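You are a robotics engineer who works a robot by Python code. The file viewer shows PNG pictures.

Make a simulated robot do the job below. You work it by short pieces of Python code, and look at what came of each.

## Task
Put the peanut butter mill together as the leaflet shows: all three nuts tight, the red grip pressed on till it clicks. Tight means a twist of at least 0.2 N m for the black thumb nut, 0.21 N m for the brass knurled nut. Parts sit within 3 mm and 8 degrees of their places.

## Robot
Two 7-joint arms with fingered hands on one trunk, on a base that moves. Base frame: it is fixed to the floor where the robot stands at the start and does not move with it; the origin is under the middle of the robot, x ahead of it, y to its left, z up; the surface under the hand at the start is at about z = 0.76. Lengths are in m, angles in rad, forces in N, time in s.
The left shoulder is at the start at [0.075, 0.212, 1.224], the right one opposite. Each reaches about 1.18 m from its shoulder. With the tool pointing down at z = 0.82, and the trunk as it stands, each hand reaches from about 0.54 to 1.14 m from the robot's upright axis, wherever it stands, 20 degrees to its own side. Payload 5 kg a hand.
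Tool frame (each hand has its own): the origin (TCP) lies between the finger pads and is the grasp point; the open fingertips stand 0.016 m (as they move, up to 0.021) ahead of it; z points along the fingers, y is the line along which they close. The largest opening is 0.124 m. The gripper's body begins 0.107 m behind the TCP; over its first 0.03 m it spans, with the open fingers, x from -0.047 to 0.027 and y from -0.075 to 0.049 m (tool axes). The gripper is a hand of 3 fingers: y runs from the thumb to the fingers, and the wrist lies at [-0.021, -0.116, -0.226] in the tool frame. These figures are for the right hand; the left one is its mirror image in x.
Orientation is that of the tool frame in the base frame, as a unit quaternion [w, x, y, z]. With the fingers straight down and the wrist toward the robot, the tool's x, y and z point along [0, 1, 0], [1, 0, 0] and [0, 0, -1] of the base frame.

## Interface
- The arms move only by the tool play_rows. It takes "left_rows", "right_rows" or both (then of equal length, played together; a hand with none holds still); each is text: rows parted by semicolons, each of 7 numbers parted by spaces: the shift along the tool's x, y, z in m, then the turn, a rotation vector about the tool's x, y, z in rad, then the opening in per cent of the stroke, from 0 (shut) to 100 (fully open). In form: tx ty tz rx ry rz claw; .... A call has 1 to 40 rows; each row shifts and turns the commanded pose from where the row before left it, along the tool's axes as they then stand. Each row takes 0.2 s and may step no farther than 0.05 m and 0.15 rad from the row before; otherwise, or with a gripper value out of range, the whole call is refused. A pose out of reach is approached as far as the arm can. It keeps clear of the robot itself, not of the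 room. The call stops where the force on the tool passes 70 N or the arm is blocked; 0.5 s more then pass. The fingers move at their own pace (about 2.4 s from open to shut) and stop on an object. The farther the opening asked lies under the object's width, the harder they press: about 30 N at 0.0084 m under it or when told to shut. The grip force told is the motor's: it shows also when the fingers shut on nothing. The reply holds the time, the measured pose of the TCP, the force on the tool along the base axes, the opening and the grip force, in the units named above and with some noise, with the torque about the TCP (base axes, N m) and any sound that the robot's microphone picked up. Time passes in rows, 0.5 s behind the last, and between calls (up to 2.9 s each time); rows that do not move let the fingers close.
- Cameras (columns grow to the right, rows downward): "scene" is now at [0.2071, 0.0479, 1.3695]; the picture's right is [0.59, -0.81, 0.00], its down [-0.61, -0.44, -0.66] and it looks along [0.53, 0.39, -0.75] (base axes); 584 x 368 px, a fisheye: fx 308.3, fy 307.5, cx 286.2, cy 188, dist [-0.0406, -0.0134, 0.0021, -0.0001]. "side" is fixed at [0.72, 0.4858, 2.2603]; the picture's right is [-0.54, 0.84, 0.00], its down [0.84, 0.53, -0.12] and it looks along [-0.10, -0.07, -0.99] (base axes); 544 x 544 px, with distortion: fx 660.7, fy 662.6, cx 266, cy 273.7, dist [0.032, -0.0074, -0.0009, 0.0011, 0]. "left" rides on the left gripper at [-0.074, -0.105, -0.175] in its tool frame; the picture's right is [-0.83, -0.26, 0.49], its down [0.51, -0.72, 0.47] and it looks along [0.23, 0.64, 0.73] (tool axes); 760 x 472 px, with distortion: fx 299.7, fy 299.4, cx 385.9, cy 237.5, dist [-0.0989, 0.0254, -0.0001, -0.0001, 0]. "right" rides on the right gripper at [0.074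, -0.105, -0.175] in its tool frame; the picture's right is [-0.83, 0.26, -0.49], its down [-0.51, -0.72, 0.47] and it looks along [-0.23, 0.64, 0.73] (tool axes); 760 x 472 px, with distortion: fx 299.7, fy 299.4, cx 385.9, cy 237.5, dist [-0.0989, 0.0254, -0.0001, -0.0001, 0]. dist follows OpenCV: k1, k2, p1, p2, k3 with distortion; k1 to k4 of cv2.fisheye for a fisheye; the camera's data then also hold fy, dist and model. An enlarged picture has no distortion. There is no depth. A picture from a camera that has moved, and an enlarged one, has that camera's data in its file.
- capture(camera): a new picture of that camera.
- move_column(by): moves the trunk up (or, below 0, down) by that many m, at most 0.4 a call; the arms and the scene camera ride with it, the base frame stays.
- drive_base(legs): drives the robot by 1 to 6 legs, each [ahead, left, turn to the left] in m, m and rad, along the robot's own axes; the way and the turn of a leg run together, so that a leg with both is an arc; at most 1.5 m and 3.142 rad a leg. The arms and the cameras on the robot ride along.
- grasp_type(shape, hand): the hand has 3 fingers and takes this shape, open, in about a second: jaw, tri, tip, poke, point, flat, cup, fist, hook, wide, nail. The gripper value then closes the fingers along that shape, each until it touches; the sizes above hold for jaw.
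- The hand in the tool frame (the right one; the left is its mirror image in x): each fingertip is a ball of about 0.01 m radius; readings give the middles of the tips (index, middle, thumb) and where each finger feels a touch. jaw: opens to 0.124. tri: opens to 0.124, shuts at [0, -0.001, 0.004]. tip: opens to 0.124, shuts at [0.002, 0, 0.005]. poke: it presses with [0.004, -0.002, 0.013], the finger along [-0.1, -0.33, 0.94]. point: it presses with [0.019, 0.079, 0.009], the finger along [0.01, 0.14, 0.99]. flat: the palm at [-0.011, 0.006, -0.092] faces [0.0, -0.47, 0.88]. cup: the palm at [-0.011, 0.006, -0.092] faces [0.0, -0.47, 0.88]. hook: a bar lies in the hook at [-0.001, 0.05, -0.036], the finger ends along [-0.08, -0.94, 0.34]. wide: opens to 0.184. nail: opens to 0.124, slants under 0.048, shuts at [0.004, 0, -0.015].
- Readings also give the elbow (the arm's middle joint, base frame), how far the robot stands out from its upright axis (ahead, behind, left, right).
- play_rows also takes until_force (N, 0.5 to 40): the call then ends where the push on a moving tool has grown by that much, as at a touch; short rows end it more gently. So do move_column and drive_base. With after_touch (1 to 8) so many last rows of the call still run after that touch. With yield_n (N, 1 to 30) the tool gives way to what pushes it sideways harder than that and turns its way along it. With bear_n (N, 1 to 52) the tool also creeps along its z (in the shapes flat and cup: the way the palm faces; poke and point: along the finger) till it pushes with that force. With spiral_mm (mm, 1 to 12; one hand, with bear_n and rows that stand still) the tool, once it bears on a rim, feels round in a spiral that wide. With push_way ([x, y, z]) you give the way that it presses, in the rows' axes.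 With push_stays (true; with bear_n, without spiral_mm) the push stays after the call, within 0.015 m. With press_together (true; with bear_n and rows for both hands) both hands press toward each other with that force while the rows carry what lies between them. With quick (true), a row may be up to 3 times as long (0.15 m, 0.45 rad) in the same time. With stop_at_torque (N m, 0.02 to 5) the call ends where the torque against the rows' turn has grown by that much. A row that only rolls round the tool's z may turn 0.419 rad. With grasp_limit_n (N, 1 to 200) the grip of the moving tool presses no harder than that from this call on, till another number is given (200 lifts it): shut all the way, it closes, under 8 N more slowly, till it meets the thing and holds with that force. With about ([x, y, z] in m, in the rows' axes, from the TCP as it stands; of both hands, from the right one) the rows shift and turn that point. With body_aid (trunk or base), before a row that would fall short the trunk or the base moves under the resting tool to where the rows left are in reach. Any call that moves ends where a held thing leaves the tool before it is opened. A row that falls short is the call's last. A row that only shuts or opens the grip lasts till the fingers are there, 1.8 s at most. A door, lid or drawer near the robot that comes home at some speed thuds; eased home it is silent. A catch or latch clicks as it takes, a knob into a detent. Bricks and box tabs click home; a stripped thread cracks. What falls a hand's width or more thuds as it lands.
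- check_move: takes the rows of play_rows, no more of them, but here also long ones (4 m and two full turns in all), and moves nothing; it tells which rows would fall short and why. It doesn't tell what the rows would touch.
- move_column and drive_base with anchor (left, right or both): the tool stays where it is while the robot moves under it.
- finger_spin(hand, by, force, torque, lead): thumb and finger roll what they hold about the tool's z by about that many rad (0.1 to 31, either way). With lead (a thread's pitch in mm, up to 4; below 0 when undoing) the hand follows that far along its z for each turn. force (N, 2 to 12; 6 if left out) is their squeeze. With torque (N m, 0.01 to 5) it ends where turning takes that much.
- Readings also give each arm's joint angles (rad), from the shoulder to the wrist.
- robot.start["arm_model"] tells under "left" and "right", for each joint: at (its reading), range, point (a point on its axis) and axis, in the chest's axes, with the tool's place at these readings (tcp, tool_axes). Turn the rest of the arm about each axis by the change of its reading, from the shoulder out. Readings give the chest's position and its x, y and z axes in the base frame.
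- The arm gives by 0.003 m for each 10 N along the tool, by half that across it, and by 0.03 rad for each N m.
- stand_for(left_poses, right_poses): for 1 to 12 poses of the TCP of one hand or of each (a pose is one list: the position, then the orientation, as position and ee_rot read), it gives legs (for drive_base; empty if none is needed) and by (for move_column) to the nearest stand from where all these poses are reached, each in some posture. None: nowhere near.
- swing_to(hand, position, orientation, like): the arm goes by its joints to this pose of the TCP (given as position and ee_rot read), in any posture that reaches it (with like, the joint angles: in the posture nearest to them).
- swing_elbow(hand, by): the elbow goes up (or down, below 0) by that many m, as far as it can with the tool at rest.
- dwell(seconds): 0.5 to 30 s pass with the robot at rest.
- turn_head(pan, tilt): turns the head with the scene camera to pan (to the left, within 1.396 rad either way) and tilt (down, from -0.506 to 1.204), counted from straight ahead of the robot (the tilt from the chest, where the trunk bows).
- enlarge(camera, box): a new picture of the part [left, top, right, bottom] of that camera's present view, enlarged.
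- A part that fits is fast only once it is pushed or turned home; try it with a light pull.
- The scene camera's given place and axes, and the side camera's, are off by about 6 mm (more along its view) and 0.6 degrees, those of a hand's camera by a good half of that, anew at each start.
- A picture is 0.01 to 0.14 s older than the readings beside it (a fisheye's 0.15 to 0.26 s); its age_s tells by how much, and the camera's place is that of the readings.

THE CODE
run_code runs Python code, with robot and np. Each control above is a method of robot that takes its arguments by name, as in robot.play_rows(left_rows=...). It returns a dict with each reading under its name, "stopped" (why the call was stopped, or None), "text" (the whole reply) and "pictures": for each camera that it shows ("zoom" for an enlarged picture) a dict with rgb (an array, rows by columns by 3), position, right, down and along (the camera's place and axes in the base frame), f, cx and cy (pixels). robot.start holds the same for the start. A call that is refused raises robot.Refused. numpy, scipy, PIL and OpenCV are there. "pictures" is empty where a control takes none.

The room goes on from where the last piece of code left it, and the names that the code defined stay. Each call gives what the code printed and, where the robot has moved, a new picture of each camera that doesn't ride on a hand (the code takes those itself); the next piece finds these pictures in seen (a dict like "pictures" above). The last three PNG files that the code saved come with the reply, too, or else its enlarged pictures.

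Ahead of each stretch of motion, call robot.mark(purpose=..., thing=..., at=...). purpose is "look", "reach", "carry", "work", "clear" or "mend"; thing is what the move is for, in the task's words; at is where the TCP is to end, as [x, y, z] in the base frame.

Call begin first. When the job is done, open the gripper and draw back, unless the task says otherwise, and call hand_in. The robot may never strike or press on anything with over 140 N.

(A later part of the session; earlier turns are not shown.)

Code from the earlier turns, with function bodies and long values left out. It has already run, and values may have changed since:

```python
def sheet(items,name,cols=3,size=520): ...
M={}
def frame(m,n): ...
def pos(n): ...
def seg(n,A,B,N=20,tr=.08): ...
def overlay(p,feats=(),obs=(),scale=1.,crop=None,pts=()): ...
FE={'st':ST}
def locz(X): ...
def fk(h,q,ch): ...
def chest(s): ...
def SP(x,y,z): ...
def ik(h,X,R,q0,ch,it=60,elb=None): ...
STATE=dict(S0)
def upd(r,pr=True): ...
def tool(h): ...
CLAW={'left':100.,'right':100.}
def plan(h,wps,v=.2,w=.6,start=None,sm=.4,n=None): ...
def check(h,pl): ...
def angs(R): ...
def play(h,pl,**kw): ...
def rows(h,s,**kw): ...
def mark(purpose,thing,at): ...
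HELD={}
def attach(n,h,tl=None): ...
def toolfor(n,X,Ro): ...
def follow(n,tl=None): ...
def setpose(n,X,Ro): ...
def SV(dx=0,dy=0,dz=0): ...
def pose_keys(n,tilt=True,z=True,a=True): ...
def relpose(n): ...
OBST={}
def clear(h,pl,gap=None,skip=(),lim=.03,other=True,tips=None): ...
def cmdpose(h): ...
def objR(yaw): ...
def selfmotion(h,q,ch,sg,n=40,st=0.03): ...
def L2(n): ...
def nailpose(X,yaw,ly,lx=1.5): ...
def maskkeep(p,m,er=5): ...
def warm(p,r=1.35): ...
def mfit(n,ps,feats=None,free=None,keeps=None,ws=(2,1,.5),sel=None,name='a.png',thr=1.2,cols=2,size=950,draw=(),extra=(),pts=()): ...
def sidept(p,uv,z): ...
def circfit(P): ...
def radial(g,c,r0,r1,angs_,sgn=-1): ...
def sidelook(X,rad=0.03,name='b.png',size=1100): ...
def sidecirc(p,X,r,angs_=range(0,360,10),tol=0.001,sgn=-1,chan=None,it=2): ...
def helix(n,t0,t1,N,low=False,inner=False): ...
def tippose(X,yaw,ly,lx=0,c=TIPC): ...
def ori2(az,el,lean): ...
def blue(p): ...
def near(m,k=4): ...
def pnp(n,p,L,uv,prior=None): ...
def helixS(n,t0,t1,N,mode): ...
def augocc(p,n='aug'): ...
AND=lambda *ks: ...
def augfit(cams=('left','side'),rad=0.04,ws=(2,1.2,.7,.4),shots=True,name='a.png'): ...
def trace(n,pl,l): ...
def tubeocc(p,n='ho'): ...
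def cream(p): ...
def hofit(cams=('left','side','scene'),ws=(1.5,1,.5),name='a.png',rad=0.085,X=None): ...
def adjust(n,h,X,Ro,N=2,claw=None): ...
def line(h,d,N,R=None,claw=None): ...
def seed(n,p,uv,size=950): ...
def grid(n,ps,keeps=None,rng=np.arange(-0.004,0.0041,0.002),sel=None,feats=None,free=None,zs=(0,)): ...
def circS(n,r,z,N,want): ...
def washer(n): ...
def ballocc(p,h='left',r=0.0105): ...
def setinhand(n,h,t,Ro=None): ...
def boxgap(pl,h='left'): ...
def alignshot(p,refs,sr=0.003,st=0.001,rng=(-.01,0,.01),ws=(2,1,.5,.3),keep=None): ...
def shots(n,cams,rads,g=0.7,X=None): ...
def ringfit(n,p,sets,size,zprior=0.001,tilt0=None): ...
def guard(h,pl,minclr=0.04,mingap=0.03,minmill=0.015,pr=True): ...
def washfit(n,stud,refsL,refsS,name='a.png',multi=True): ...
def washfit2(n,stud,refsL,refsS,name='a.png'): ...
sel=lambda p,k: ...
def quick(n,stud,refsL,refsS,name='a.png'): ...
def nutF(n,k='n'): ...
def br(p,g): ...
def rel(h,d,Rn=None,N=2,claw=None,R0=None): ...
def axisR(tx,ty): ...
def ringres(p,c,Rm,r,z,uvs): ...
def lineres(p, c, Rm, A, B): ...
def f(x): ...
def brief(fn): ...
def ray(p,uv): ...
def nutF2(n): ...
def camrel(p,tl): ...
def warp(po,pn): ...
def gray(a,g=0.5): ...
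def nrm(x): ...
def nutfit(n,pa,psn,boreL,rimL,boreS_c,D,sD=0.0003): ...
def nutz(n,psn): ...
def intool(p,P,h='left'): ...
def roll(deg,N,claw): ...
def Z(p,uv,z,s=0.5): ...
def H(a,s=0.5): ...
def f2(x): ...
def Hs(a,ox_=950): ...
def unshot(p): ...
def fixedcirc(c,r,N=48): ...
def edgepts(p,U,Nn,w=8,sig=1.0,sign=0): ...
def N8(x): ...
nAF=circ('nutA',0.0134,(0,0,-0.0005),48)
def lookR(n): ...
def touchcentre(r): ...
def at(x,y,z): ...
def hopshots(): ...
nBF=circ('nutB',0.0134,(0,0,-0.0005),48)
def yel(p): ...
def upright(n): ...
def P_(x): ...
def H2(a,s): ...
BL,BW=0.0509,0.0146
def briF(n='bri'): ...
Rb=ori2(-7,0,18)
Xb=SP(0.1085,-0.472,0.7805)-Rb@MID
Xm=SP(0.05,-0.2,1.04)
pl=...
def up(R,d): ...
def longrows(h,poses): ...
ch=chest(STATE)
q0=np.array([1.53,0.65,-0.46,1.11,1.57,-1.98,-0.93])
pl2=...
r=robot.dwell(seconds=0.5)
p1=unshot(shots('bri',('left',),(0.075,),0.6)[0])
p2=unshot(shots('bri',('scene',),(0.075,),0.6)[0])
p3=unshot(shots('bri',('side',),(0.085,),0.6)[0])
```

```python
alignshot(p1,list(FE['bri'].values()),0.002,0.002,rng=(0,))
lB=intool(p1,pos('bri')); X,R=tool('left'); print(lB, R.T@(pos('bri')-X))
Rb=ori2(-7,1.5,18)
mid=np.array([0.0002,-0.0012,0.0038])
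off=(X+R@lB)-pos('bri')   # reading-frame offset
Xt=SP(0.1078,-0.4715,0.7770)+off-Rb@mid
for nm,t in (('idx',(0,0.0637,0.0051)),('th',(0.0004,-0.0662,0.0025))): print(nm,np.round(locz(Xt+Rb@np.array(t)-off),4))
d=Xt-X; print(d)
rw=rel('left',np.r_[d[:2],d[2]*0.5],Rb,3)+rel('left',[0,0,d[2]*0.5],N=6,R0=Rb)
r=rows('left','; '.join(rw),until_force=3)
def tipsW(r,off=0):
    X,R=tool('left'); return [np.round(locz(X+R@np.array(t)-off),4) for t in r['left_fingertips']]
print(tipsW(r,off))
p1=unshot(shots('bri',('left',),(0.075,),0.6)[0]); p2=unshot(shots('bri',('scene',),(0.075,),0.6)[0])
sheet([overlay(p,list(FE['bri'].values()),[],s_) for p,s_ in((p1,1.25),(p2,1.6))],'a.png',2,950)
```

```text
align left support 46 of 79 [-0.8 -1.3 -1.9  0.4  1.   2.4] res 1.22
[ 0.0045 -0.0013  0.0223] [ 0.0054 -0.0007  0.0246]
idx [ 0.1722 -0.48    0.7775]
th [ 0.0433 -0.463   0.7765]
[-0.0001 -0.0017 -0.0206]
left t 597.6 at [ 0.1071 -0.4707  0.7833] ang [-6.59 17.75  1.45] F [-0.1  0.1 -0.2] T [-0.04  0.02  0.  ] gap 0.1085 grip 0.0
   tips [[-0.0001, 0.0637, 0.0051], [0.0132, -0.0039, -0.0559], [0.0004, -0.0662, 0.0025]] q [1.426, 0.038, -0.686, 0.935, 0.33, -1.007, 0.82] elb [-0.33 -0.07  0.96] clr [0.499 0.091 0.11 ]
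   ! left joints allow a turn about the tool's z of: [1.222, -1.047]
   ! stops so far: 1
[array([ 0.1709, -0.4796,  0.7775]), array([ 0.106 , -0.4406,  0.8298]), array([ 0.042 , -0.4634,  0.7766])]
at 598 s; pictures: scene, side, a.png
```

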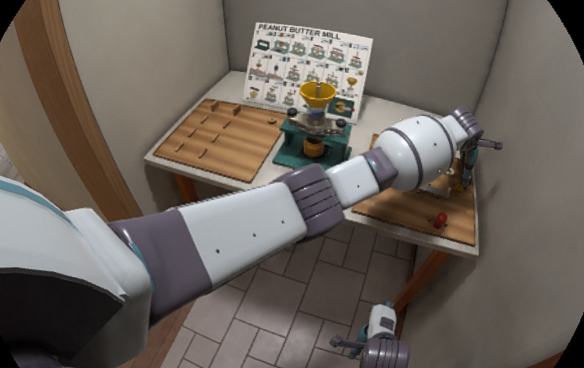

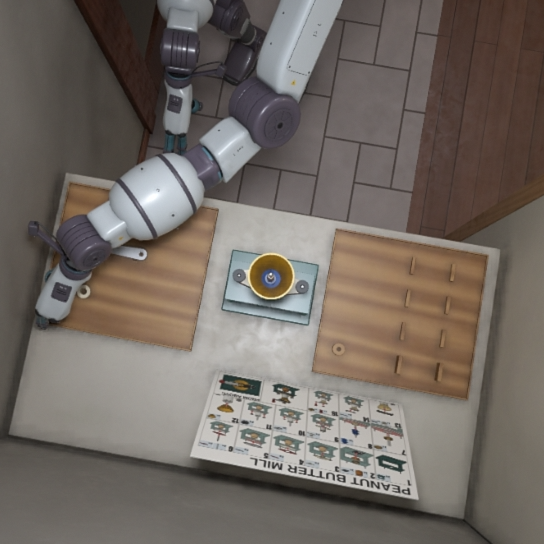

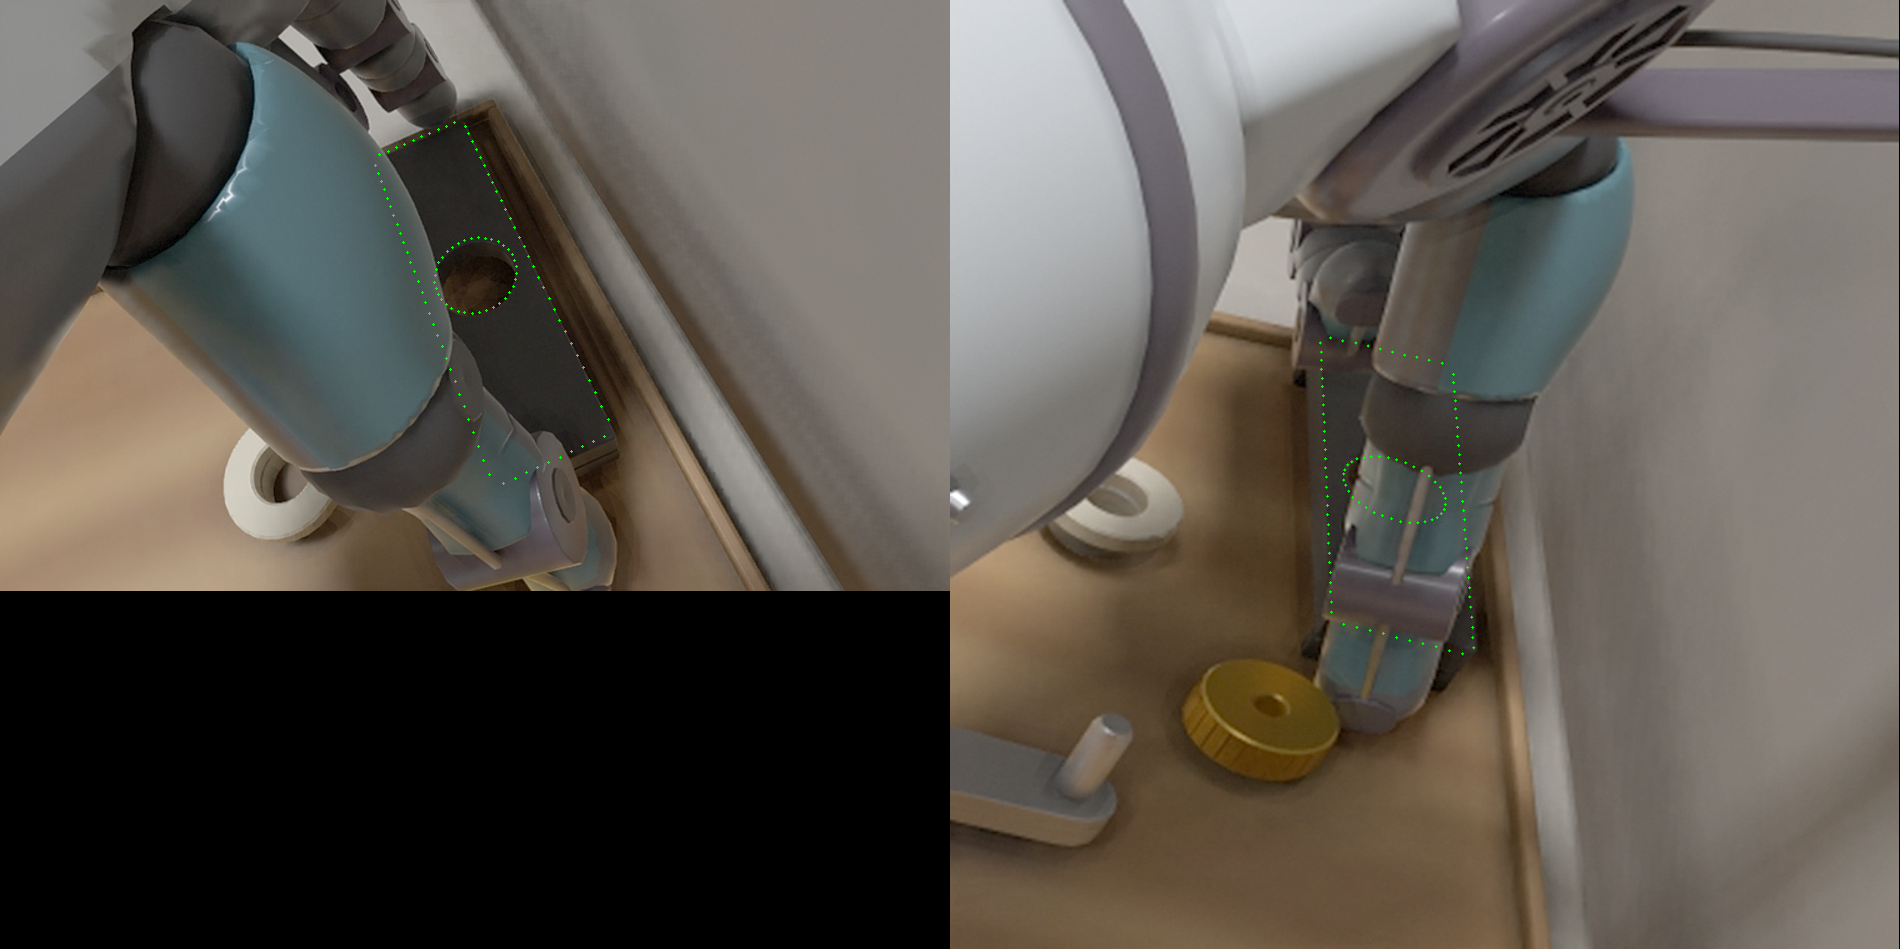

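```python
r=rows('left','; '.join(rel('left',[0,0,-0.004],N=5)),until_force=2.5)
print(tipsW(r,0))
p1=unshot(shots('bri',('left',),(0.075,),0.6)[0]); pz=unshot(shots('bri',('left',),(0.025,),0.55,X=SP(0.163,-0.479,0.778))[0])
sheet([overlay(p,list(FE['bri'].values()),[],s_) for p,s_ in((p1,1.25),(pz,1.25))],'a.png',2,950)
```

```text
left t 599.3 at [ 0.1071 -0.4697  0.7825] ang [-6.61 17.69  1.55] F [0.7 0.3 0.8] T [-0.02 -0.01 -0.04] gap 0.1084 grip 0.0
   tips [[-0.0001, 0.0637, 0.0051], [0.0132, -0.0039, -0.0559], [0.0004, -0.0662, 0.0025]] q [1.424, 0.038, -0.686, 0.934, 0.33, -1.004, 0.817] elb [-0.33 -0.07  0.96] clr [0.499 0.091 0.108]
   ! left_touch: [[0.0031, 0.0629, 0.0133], -, -]
   ! left joints allow a turn about the tool's z of: [1.222, -1.047]
   ! stops so far: 1
   ! stopped in row 5 (left hand): the force on the tool changed by as much as was asked; the commanded pose now lies on the row's line, as far along as the tool got
[array([ 0.1703, -0.4787,  0.7794]), array([ 0.1053, -0.4397,  0.8316]), array([ 0.0414, -0.4625,  0.7782])]
at 599 s; pictures: scene, side, a.png
```

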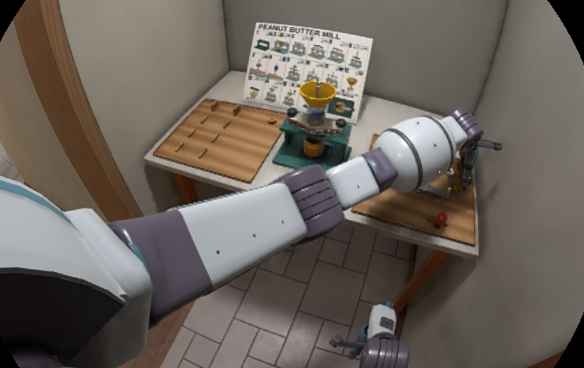

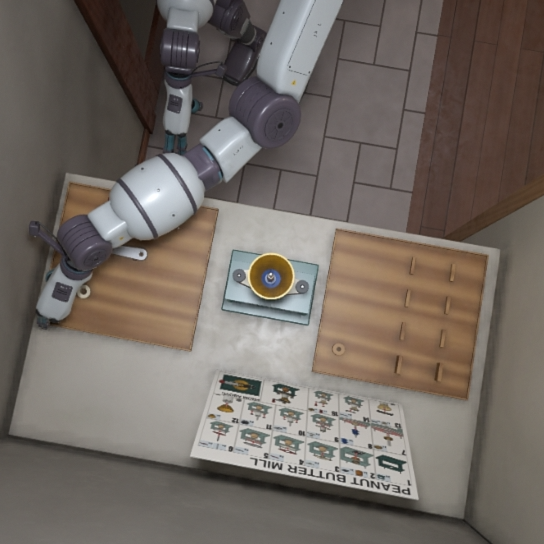

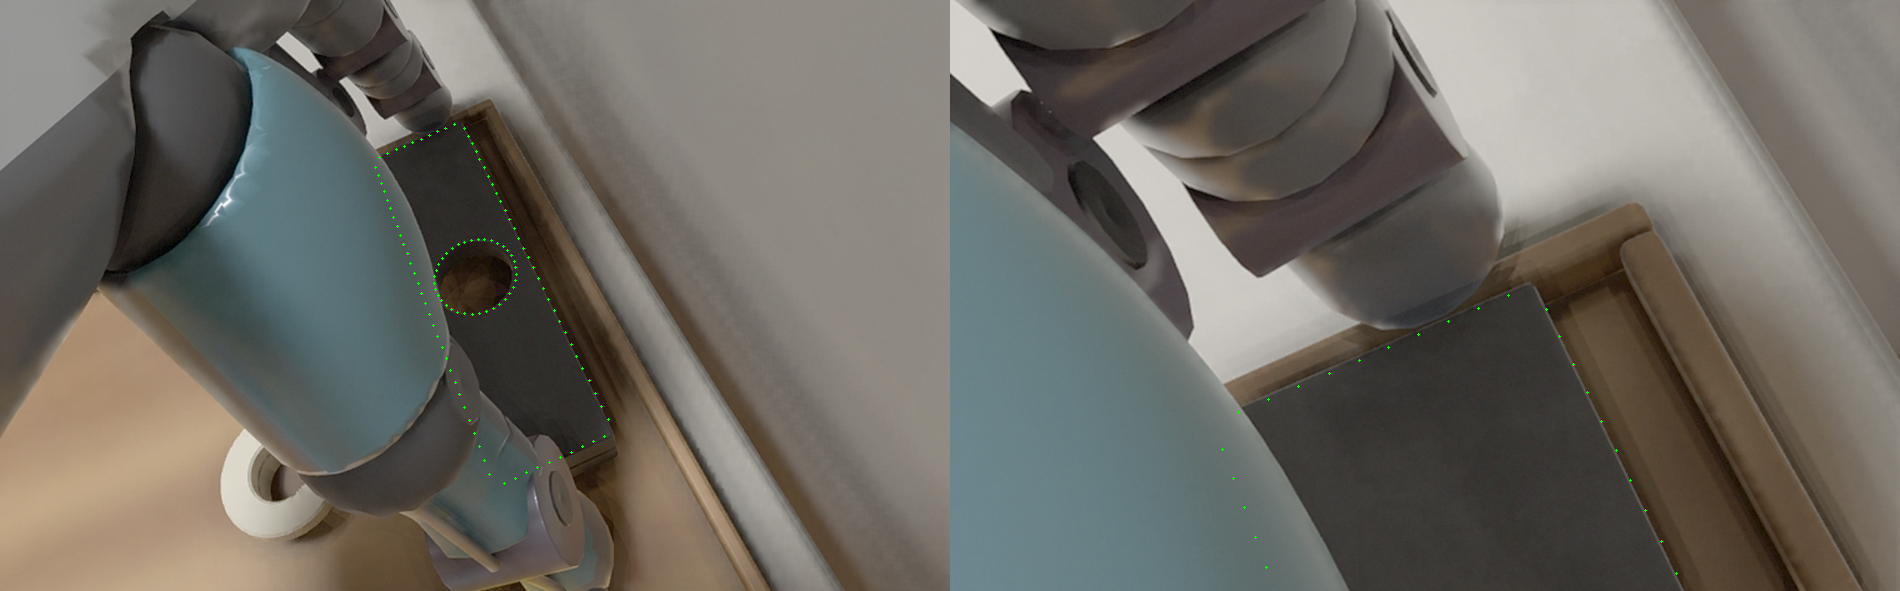

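```python
rw=rel('left',SV(-0.0068,-0.0012,0.0),N=3,claw=84)+['0 0 0 0 0 0 84']
r=rows('left','; '.join(rw))
print(tipsW(r,0))
r=rows('left','; '.join(rel('left',[0,0,-0.006],N=6)),until_force=2.5)
print(tipsW(r,0))
setpose('bri',SP(0.102,-0.4717,0.7788),objR(-1.1))
p1=unshot(shots('bri',('left',),(0.075,),0.6)[0]); p2=unshot(shots('bri',('scene',),(0.075,),0.6)[0])
sheet([overlay(p,list(FE['bri'].values()),[],s_) for p,s_ in((p1,1.25),(p2,1.6))],'a.png',2,950)
```

```text
left t 600.5 at [ 0.1022 -0.4691  0.7832] ang [-6.57 17.72  1.02] F [ 5.3 -0.4  2.2] T [ 0.03  0.32 -0.03] gap 0.1071 grip 7.8
   tips [[0.0011, 0.0607, 0.0052], [0.0127, -0.0051, -0.067], [-0.0001, -0.0582, 0.0054]] q [1.417, 0.04, -0.684, 0.953, 0.328, -1.023, 0.824] elb [-0.33 -0.07  0.96] clr [0.498 0.091 0.107]
   ! left_touch: [[0.0016, 0.0604, 0.0087], -, [0.0038, -0.0562, 0.0084]]
   ! left joints allow a turn about the tool's z of: [1.222, -1.047]
   ! stops so far: 1
[array([ 0.1625, -0.4766,  0.779 ]), array([ 0.0997, -0.4362,  0.843 ]), array([ 0.0442, -0.4642,  0.777 ])]
left t 601.5 at [ 0.1006 -0.4703  0.7829] ang [-6.63 17.63  1.56] F [ 0.6 -0.1  0.5] T [ 0.04 -0.04  0.02] gap 0.1071 grip 13.3
   tips [[-0.0007, 0.0594, 0.0063], [0.0132, -0.0035, -0.0716], [0.0002, -0.0589, 0.005]] q [1.412, 0.042, -0.686, 0.965, 0.319, -1.021, 0.829] elb [-0.33 -0.07  0.95] clr [0.498 0.09  0.107]
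   ! left_touch: [[-0.0006, 0.0531, 0.0047], -, [0.0005, -0.0506, 0.0038]]
   ! left joints allow a turn about the tool's z of: [1.222, -1.047]
   ! stops so far: 1
   ! stopped in row 3 (left hand): the force on the tool changed by as much as was asked; the commanded pose now lies on the row's line, as far along as the tool got
[array([ 0.1595, -0.4797,  0.7788]), array([ 0.0994, -0.4356,  0.8471]), array([ 0.0421, -0.4648,  0.7765])]
at 602 s; pictures: scene, side, a.png
```

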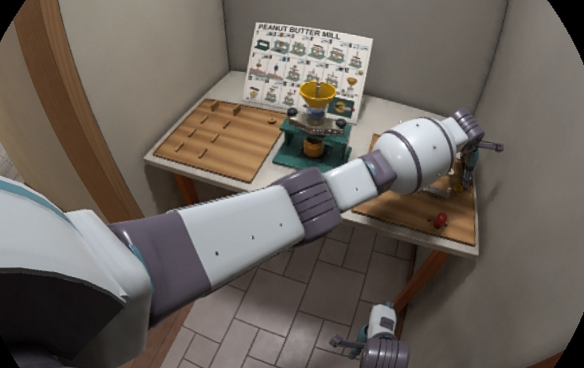

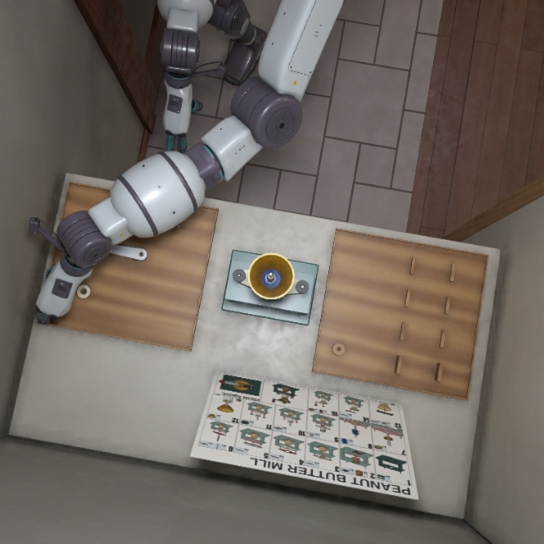

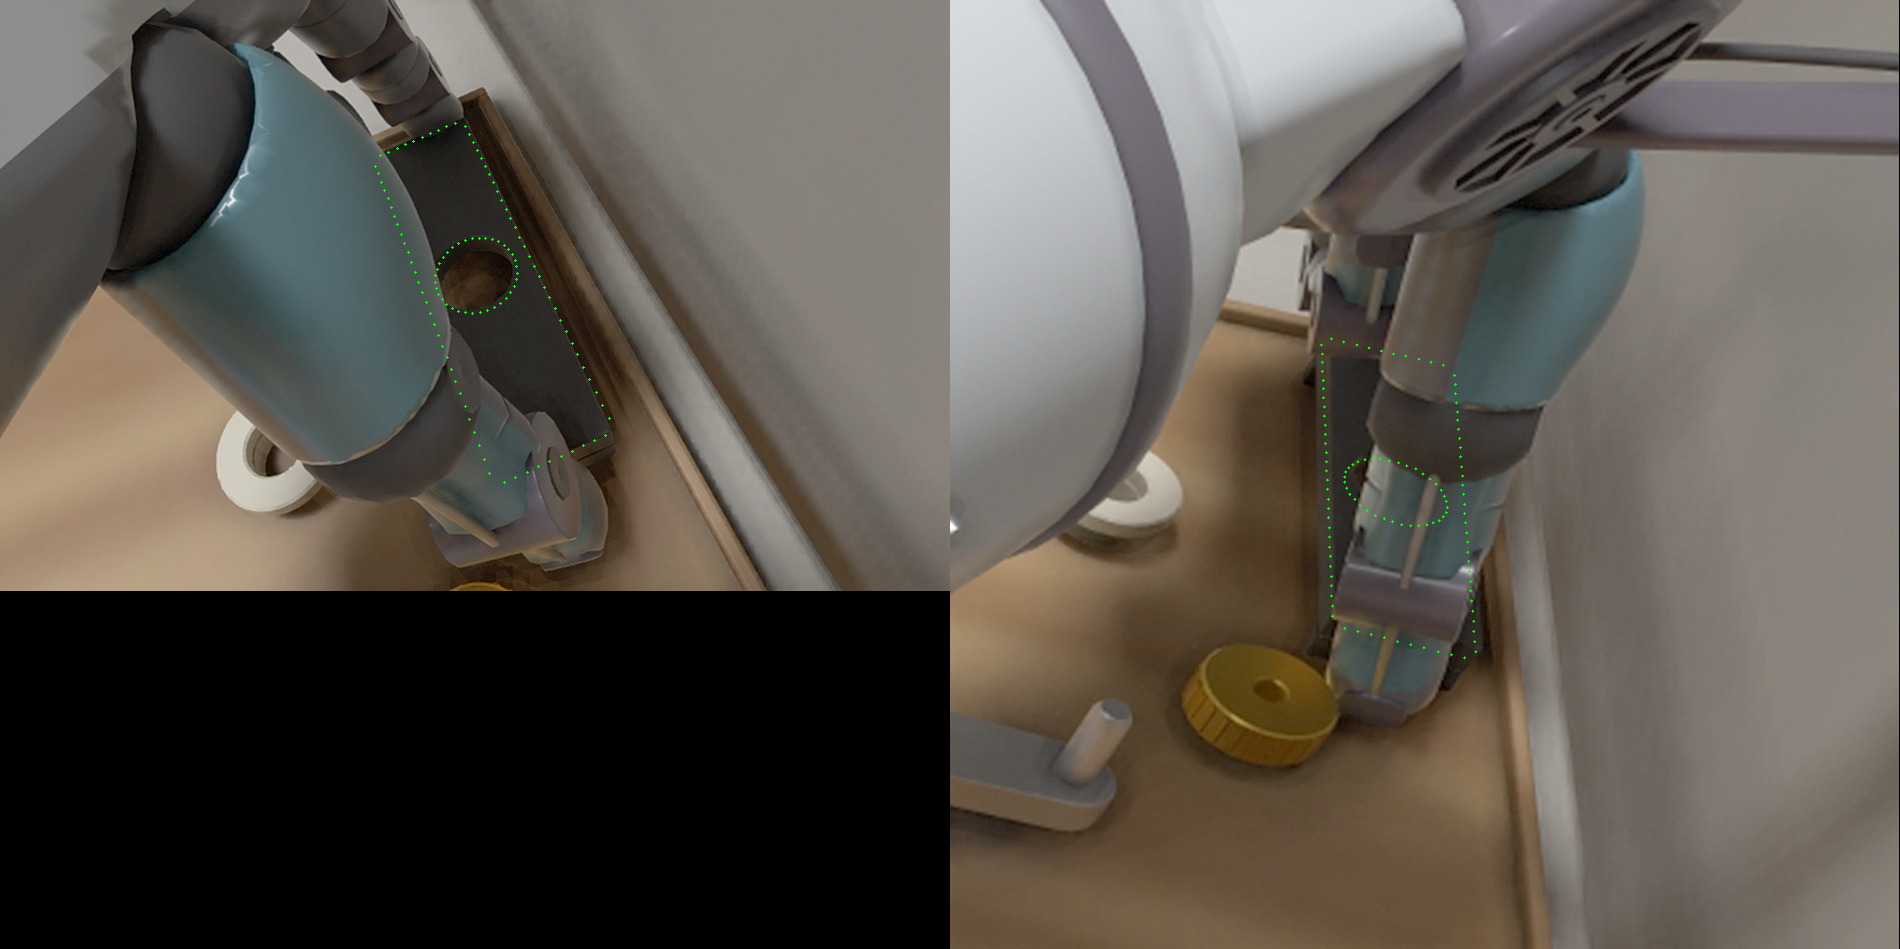

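```python
X,R=tool('left')
Rn=ori2(-6.6,0.4,17.7)
rw=['0 0 0 0 0 0 89']+rel('left',SV(-0.0015,0,-0.0008),Rn,2,claw=89)+rel('left',[0,0,-0.004],N=5,R0=Rn,claw=89)
r=rows('left','; '.join(rw),until_force=2.5)
print(tipsW(r,0))
r=rows('left','; '.join(rel('left',[0,0,0.0004],N=1,claw=89)+['0 0 0 0 0 0 0']*2),grasp_limit_n=10)
print(tipsW(r,0))
p1=unshot(shots('bri',('left',),(0.075,),0.6)[0]); pz=unshot(shots('bri',('left',),(0.025,),0.55,X=SP(0.155,-0.479,0.778))[0])
sheet([overlay(p,list(FE['bri'].values()),[],s_) for p,s_ in((p1,1.25),(pz,1.25))],'a.png',2,950)
```

```text
left t 603.0 at [ 0.099  -0.4701  0.7831] ang [-6.59 17.95  0.97] F [0.3 0.2 1.8] T [ 0.02 -0.01  0.02] gap 0.1102 grip 0.1
   tips [[-0.0003, 0.0612, 0.0054], [0.0132, -0.0035, -0.0716], [0.0002, -0.0599, 0.0044]] q [1.414, 0.04, -0.682, 0.962, 0.328, -1.026, 0.826] elb [-0.33 -0.06  0.95] clr [0.498 0.09  0.108]
   ! left_touch: [[-0.0012, 0.052, 0.0041], -, [-0.0002, -0.05, 0.0031]]
   ! left joints allow a turn about the tool's z of: [1.222, -1.047]
   ! stops so far: 1
   ! stopped in row 5 (left hand): the force on the tool changed by as much as was asked; the commanded pose now lies on the row's line, as far along as the tool got
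[array([ 0.1596, -0.4791,  0.7791]), array([ 0.0984, -0.4352,  0.8471]), array([ 0.0394, -0.4644,  0.7779])]
left t 604.1 at [ 0.099  -0.4715  0.7827] ang [-6.65 18.24  0.58] F [-0.4  0.8  0.4] T [-0.03 -0.11  0.02] gap 0.1096 grip 10.3
   tips [[0.0003, 0.0569, 0.007], [0.0128, -0.0038, -0.0677], [-0.0002, -0.0608, 0.004]] q [1.415, 0.04, -0.679, 0.958, 0.335, -1.028, 0.822] elb [-0.33 -0.07  0.96] clr [0.498 0.091 0.108]
   ! left_mean force: [0.95, 0.45, 0.84]
   ! left_touch: [[-0.0011, 0.0495, 0.0037], -, [0.0, -0.0529, 0.0031]]
   ! right_mean force: [-0.06, 0.17, 0.0]
   ! left joints allow a turn about the tool's z of: [1.222, -1.047]
   ! stops so far: 1
[array([ 0.1554, -0.48  ,  0.7765]), array([ 0.0985, -0.4379,  0.843 ]), array([ 0.0385, -0.4659,  0.7784])]
at 604 s; pictures: scene, side, a.png
```

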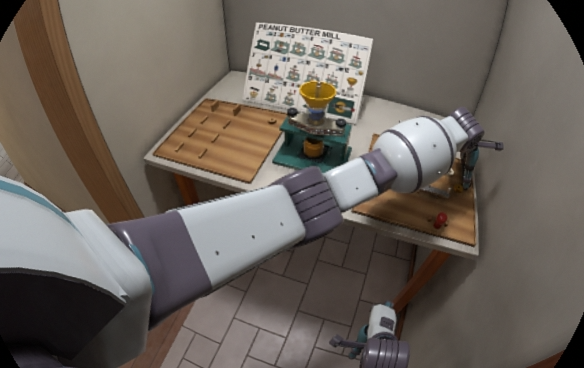

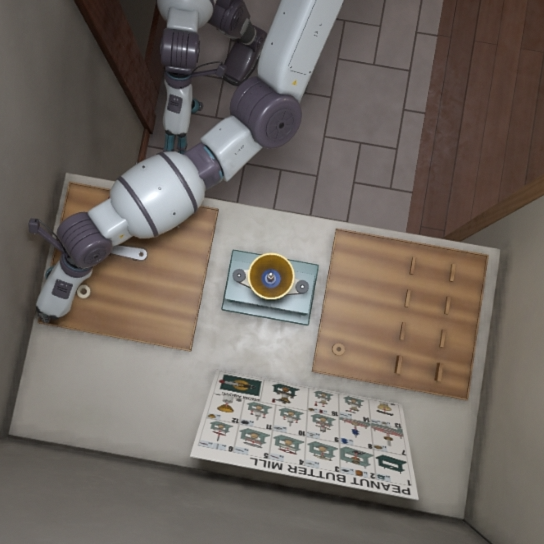

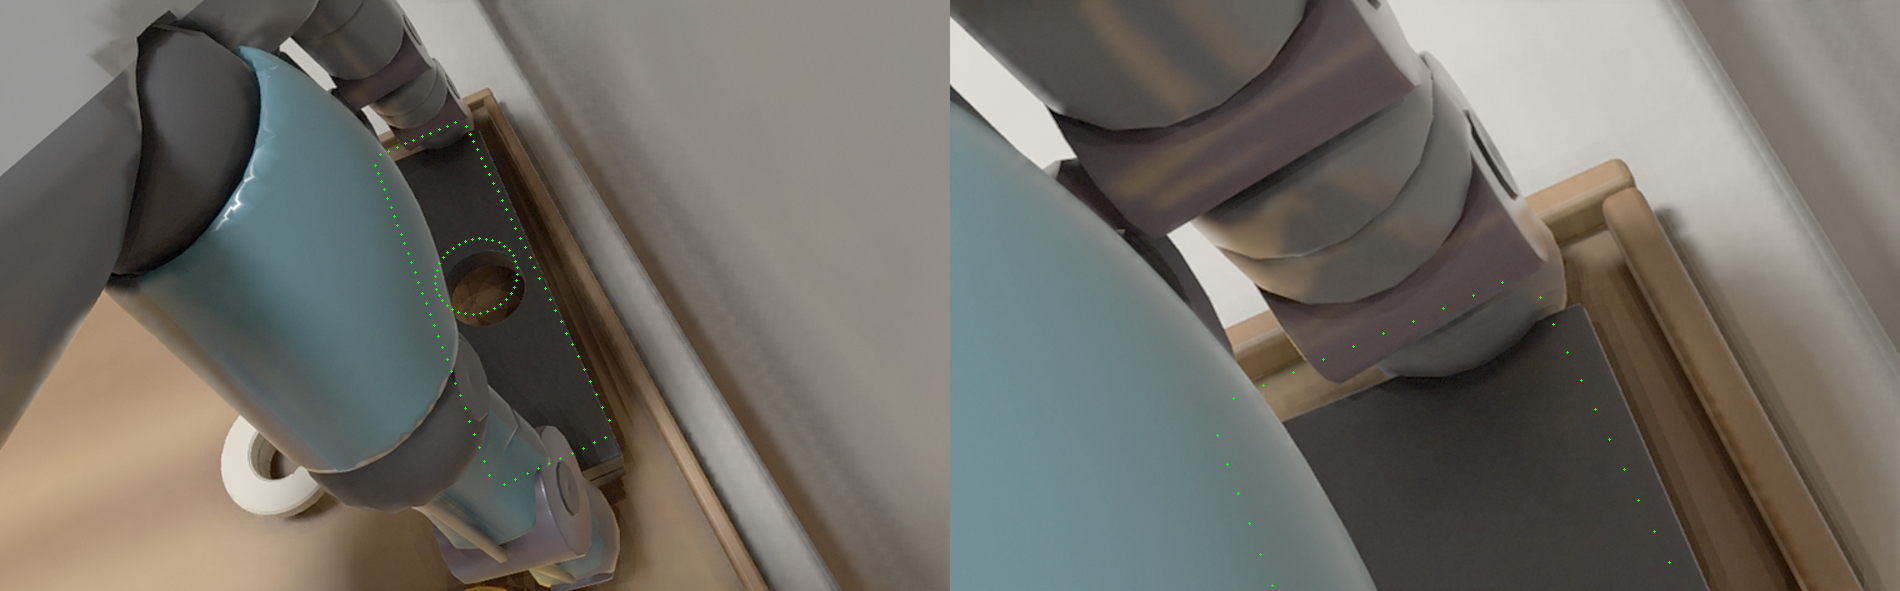

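```python
setpose('bri',SP(0.0975,-0.4728,0.7792),objR(-1.1))
res=mfit('bri',[p1],free=pose_keys('bri',tilt=False,z=False,a=True),sel=lambda p,k:k in('eR','eF','eN','hole'),ws=(2,1,0.5),cols=1,size=950,name='b.png')
attach('bri','left'); print(HELD['bri'][2])
OBST.pop('bridge',None)
mark('carry','bridge',SP(0,0,0.995))
r=rows('left','; '.join(rel('left',[0,0,0.003],N=1)+rel('left',SV(0,0.002,0.012),N=2)+['0 0 0 0 0 0 0']))
follow('bri')
p1=unshot(shots('bri',('left',),(0.065,),0.6)[0]); p2=unshot(shots('bri',('scene',),(0.075,),0.6)[0])
sheet([overlay(p,list(FE['bri'].values()),[],s_) for p,s_ in((p1,1.25),(p2,1.6))],'a.png',2,950)
```

```text
res 0.79 n 69
bri at [ 0.0975 -0.4729  0.7792] yaw -3.09 top leans (x,y) deg [0. 0.]
[-0.0003 -0.0014  0.0038]
left t 605.1 at [ 0.099  -0.4689  0.7979] ang [-6.61 18.27  0.4 ] F [-0.7 -0.2  0.7] T [ 0.01  0.04 -0.02] gap 0.1094 grip 9.9
   tips [[-0.0005, 0.0585, 0.0069], [0.0124, -0.0024, -0.0711], [-0.0002, -0.0608, 0.004]] q [1.421, 0.047, -0.672, 0.984, 0.34, -1.058, 0.82] elb [-0.33 -0.07  0.96] clr [0.496 0.094 0.116]
   ! left_touch: [[-0.0007, 0.05, 0.0053], -, [0.0001, -0.053, 0.0037]]
   ! left joints allow a turn about the tool's z of: [1.222, -1.047]
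   ! stops so far: 1
at 605 s; pictures: scene, side, b.png, a.png
```

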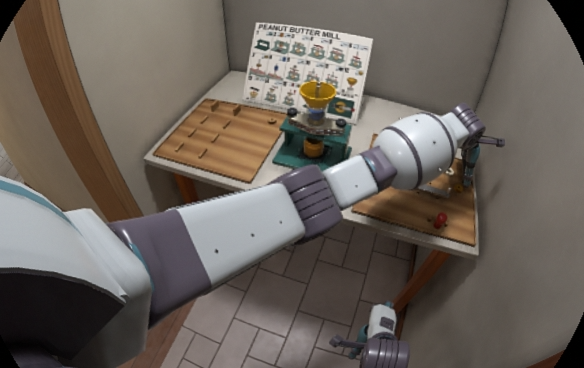

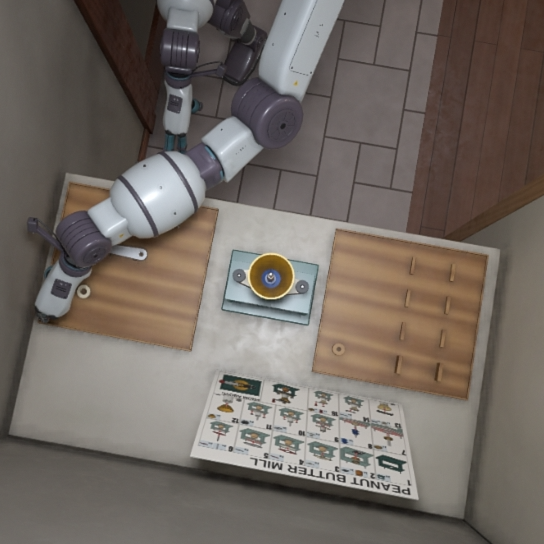

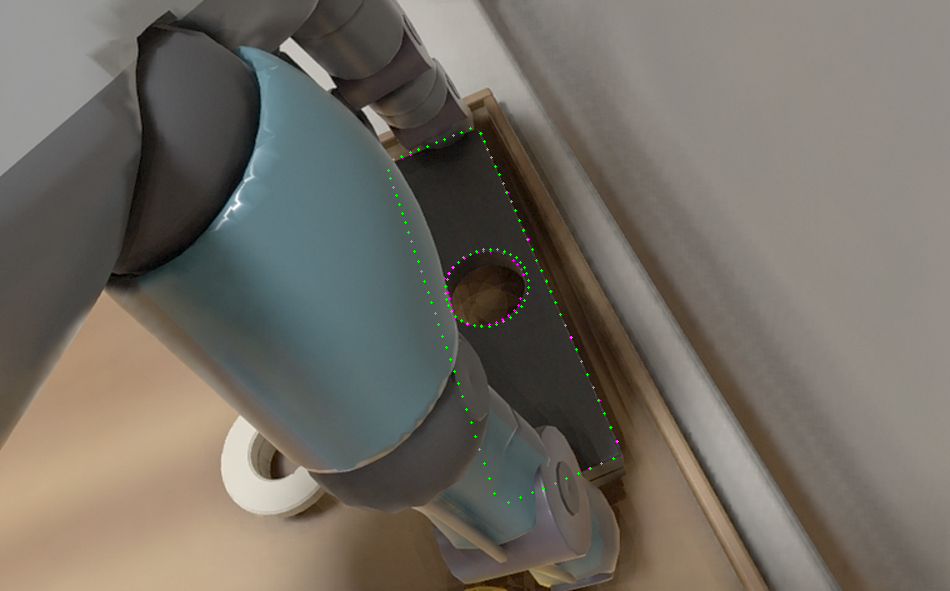

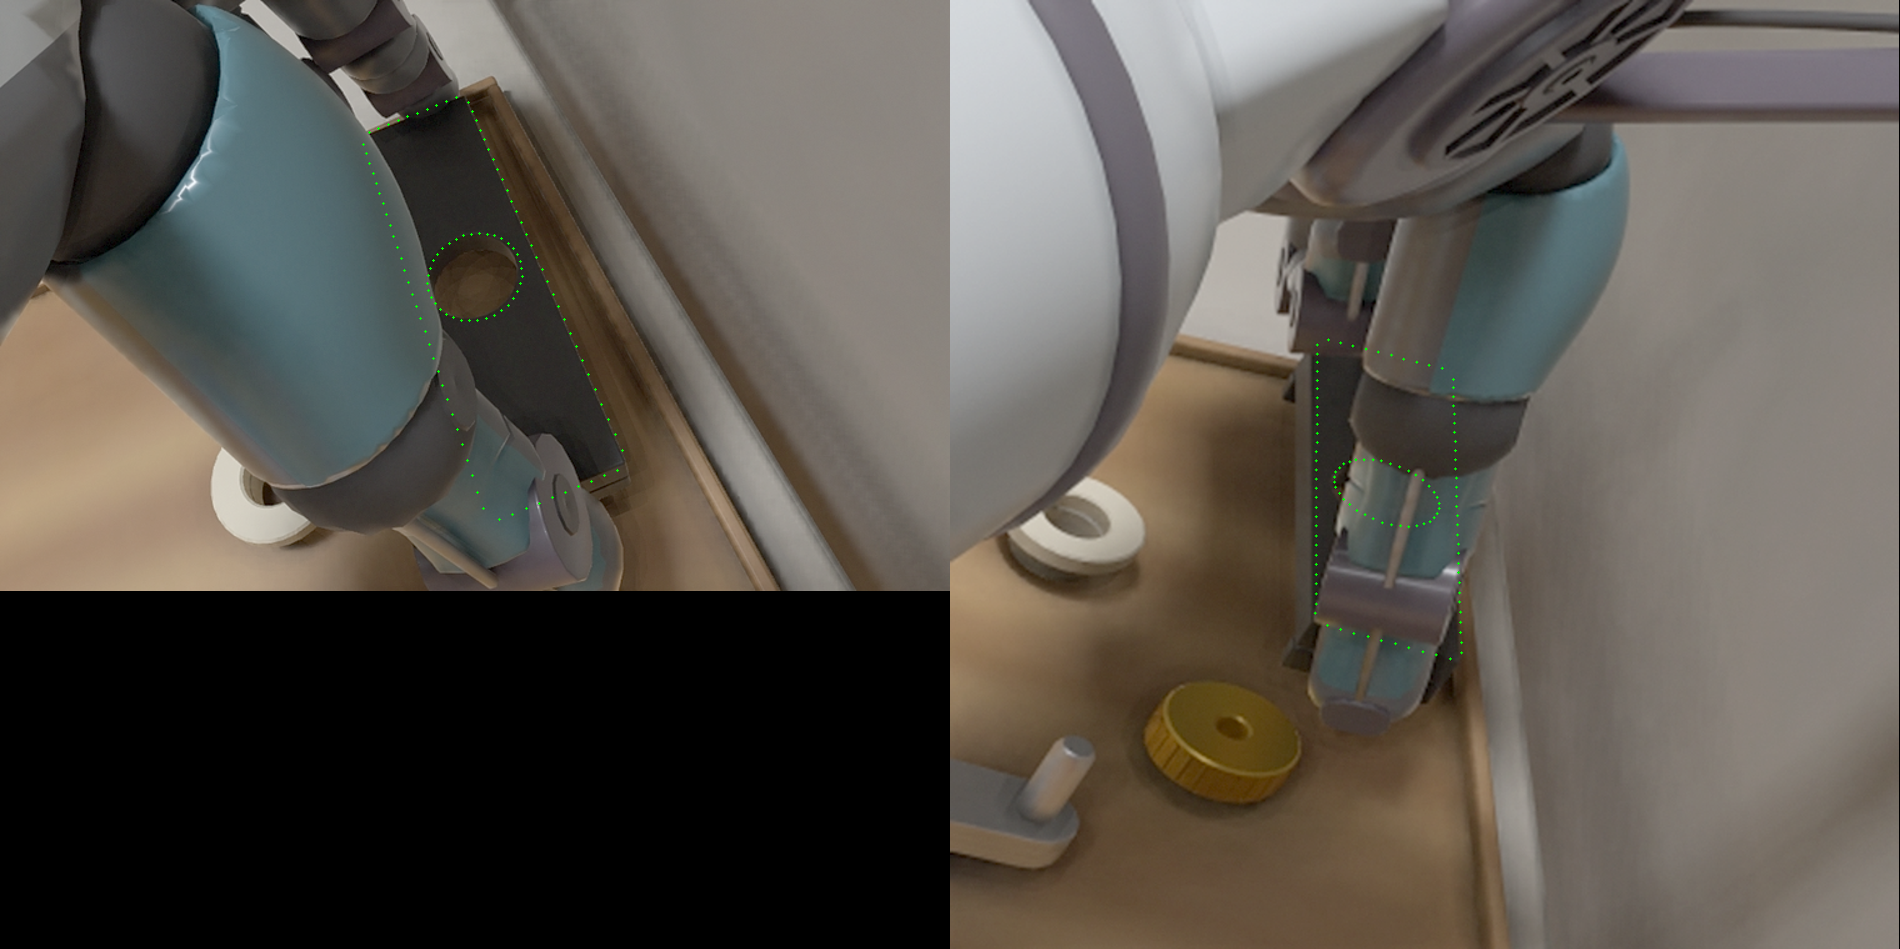

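```python
def tf(n,x,y,z,yaw): return toolfor(n,SP(x,y,z),objR(yaw))
w=[tf('bri',0.10,-0.43,0.87,-8),tf('bri',0.075,-0.27,1.0,-45),tf('bri',0.02,-0.12,1.054,-80),tf('bri',0,-0.004,1.055,-90),tf('bri',0,0,1.035,-90),tf('bri',0,0,1.013,-90)]
vs=[0.15,0.2,0.2,0.13,0.07,0.05]
pl=plan('left',[(X_,R_,{'v':v}) for (X_,R_),v in zip(w,vs)],v=0.18,w=0.55,start=cmdpose('left'),sm=0.3)
print(len(pl[1]),angs(w[-1][1]))
try: guard('left',pl)
except AssertionError as e: print(e)
clear('left',pl,gap=0.1); check('left',pl)
h_,Rr_,t_=HELD['bri']
for e in pl[1][-14:]:
    print(np.round(locz(e[0]+e[1]@t_),3),np.round(angs(e[1]),0))
```

```text
25 [-93.5585  18.2394   0.5787]
guard: rows 25 clr [0.242 0.099 0.12 ] armgap 0.186 mill 0.058(row 9) margin -0.02(j6) err 0.0000 q [ 1.54  0.64 -0.42  1.12  1.56 -1.99 -0.87]
unsafe path
clear: shaft 20.1 mm (row 18), table 24.1 mm (row 1), bnut 12.4 mm (row 1), hopOn 16.9 mm (row 25)
sim rows 25 q [ 1.54  0.64 -0.42  1.12  1.56 -1.99 -0.87] minmargin [ 1.35  0.46  1.9   0.98  1.29 -0.02  2.13] elb [-0.3   0.21  1.06] clr [0.242 0.099 0.12 ]
every row is in reach
left fingertips at the last pose, as now bent (base frame): [[0.617, 0.356, 1.013], [0.631, 0.426, 1.082], [0.578, 0.469, 1.015]]
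[ 0.054 -0.213  1.02 ] [-62.  18.   1.]
[ 0.045 -0.187  1.03 ] [-68.  18.   1.]
[ 0.035 -0.161  1.039] [-74.  18.   1.]
[ 0.026 -0.136  1.048] [-80.  18.   1.]
[ 0.019 -0.11   1.054] [-84.  18.   1.]
[ 0.014 -0.086  1.054] [-87.  18.   1.]
[ 0.01  -0.061  1.055] [-89.  18.   1.]
[ 0.006 -0.037  1.055] [-91.  18.   1.]
[ 0.002 -0.014  1.054] [-93.  18.   1.]
[ 0.    -0.002  1.047] [-94.  18.   1.]
[-0.    -0.     1.035] [-94.  18.   1.]
[-0.    -0.     1.025] [-94.  18.   1.]
[-0.    -0.     1.016] [-94.  18.   1.]
[0.    0.    1.013] [-94.  18.   1.]
at 605 s; pictures: scene, side
```

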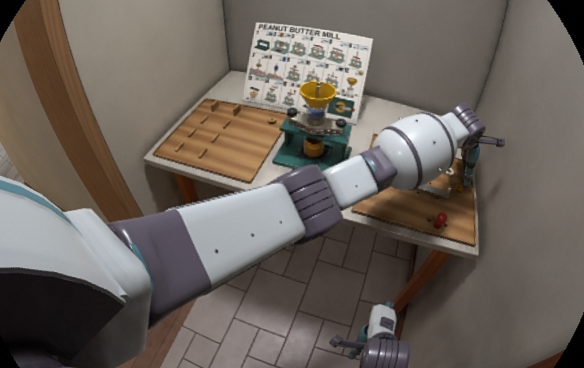

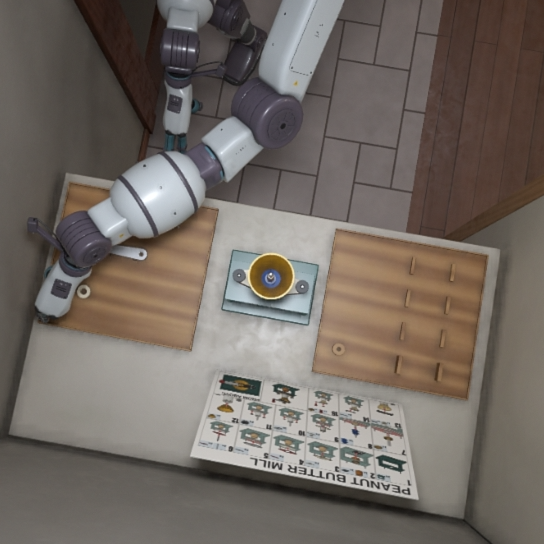

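```python
pl=plan('left',[(X_,R_,{'v':v}) for (X_,R_),v in zip(w[:5],vs[:5])],v=0.18,w=0.55,start=cmdpose('left'),sm=0.3)
r=play('left',pl)
r=robot.dwell(seconds=0.5); upd(r,False)
follow('bri'); relpose('bri')
def millshots(n,z):
    pL=unshot(shots(n,('left',),(0.085,),0.6,X=SP(0,0,z-0.015))[0])
    pS=unshot(shots(n,('scene',),(0.075,),0.6,X=SP(0,0,z-0.04))[0])
    pD=unshot(shots(n,('side',),(0.075,),0.6,X=SP(0,0,z))[0])
    return pL,pS,pD
p1,p2,p3=millshots('bri',1.035)
hopF=[FE['hop']['ro'],FE['hop']['ri']]
sheet([overlay(p,list(FE['bri'].values())+hopF+[nAF,nBF],[],s_) for p,s_ in((p1,1.25),(p2,1.6),(p3,1.7))],'a.png',2,950)
```

```text
left t 610.0 at [ 0.0021 -0.004   1.0404] ang [-93.65  18.21   0.4 ] F [-0.1 -0.3 -0.6] T [-0.01 -0.01  0.  ] gap 0.1015 grip 9.6
   tips [[-0.001, 0.0584, 0.0061], [0.0124, -0.0024, -0.0711], [0.0009, -0.0589, 0.0035]] q [1.693, 0.764, -0.756, 1.115, 1.815, -1.85, -0.871] elb [-0.3   0.25  1.12] clr [0.201 0.567 0.304]
   ! left_touch: [[-0.0015, 0.0518, 0.0038], -, [0.0005, -0.0496, 0.0014]]
   ! left joints allow a turn about the tool's z of: [0.524, -3.665]
   ! stops so far: 1
bri at [ 0.0011 -0.0025  1.0367] yaw -90.09 top leans (x,y) deg [-0.02 -0.19]
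at 611 s; pictures: scene, side, a.png
```

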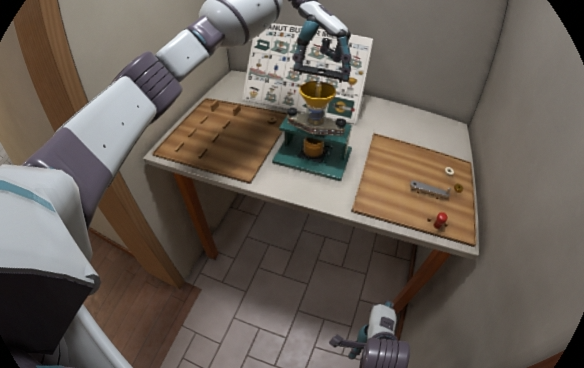

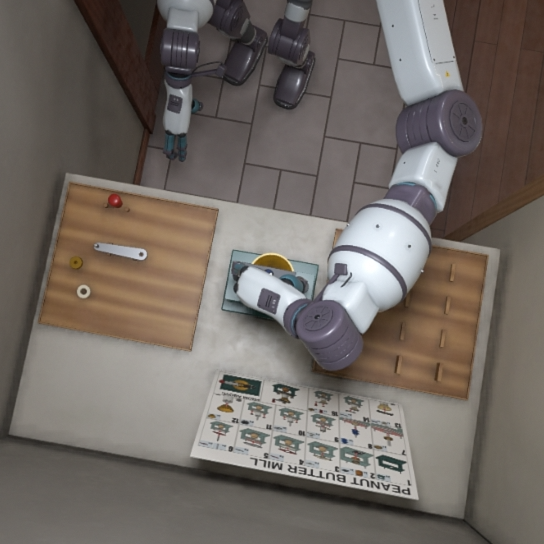

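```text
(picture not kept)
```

```python
alignshot(p2,[nAF,nBF]+hopF,0.001,0.0005,rng=(0,),ws=(1,0.6,0.5))
cH,rH,eH=sidecirc(p3,SP(0,0,0.9866),0.045); print('hopper by side',cH,rH,eH)
Ro=frame(M,'bri')[0]
setpose('bri',SP(0.0033,-0.0055,1.038),Ro)
FE['bri']=briF(); FE['bri']['fB']=seg('bri',(-BL,-BW,-0.008),(BL,-BW,-0.008),30,0.08)
res=mfit('bri',[p2,p3],free=pose_keys('bri',tilt=True,z=True,a=True),sel=lambda p,k:(k in('eR','eN','hole')) if p['cam']=='side' else (k in('eR','eL','hole','fB')),ws=(1.5,1,0.6,0.5),cols=2,size=950)
```

```text
align scene support 152 of 214 [-0.4 -0.   0.6 -0.1  0.2 -0.5] res 0.87
hopper by side [-0.0006  0.0002  0.9866] 0.04529932869107816 0.00019459282267538622
res 1.27 n 148
bri at [ 0.0037 -0.006   1.0383] yaw -90.49 top leans (x,y) deg [0.7  0.25]
at 611 s; pictures: a.png
```

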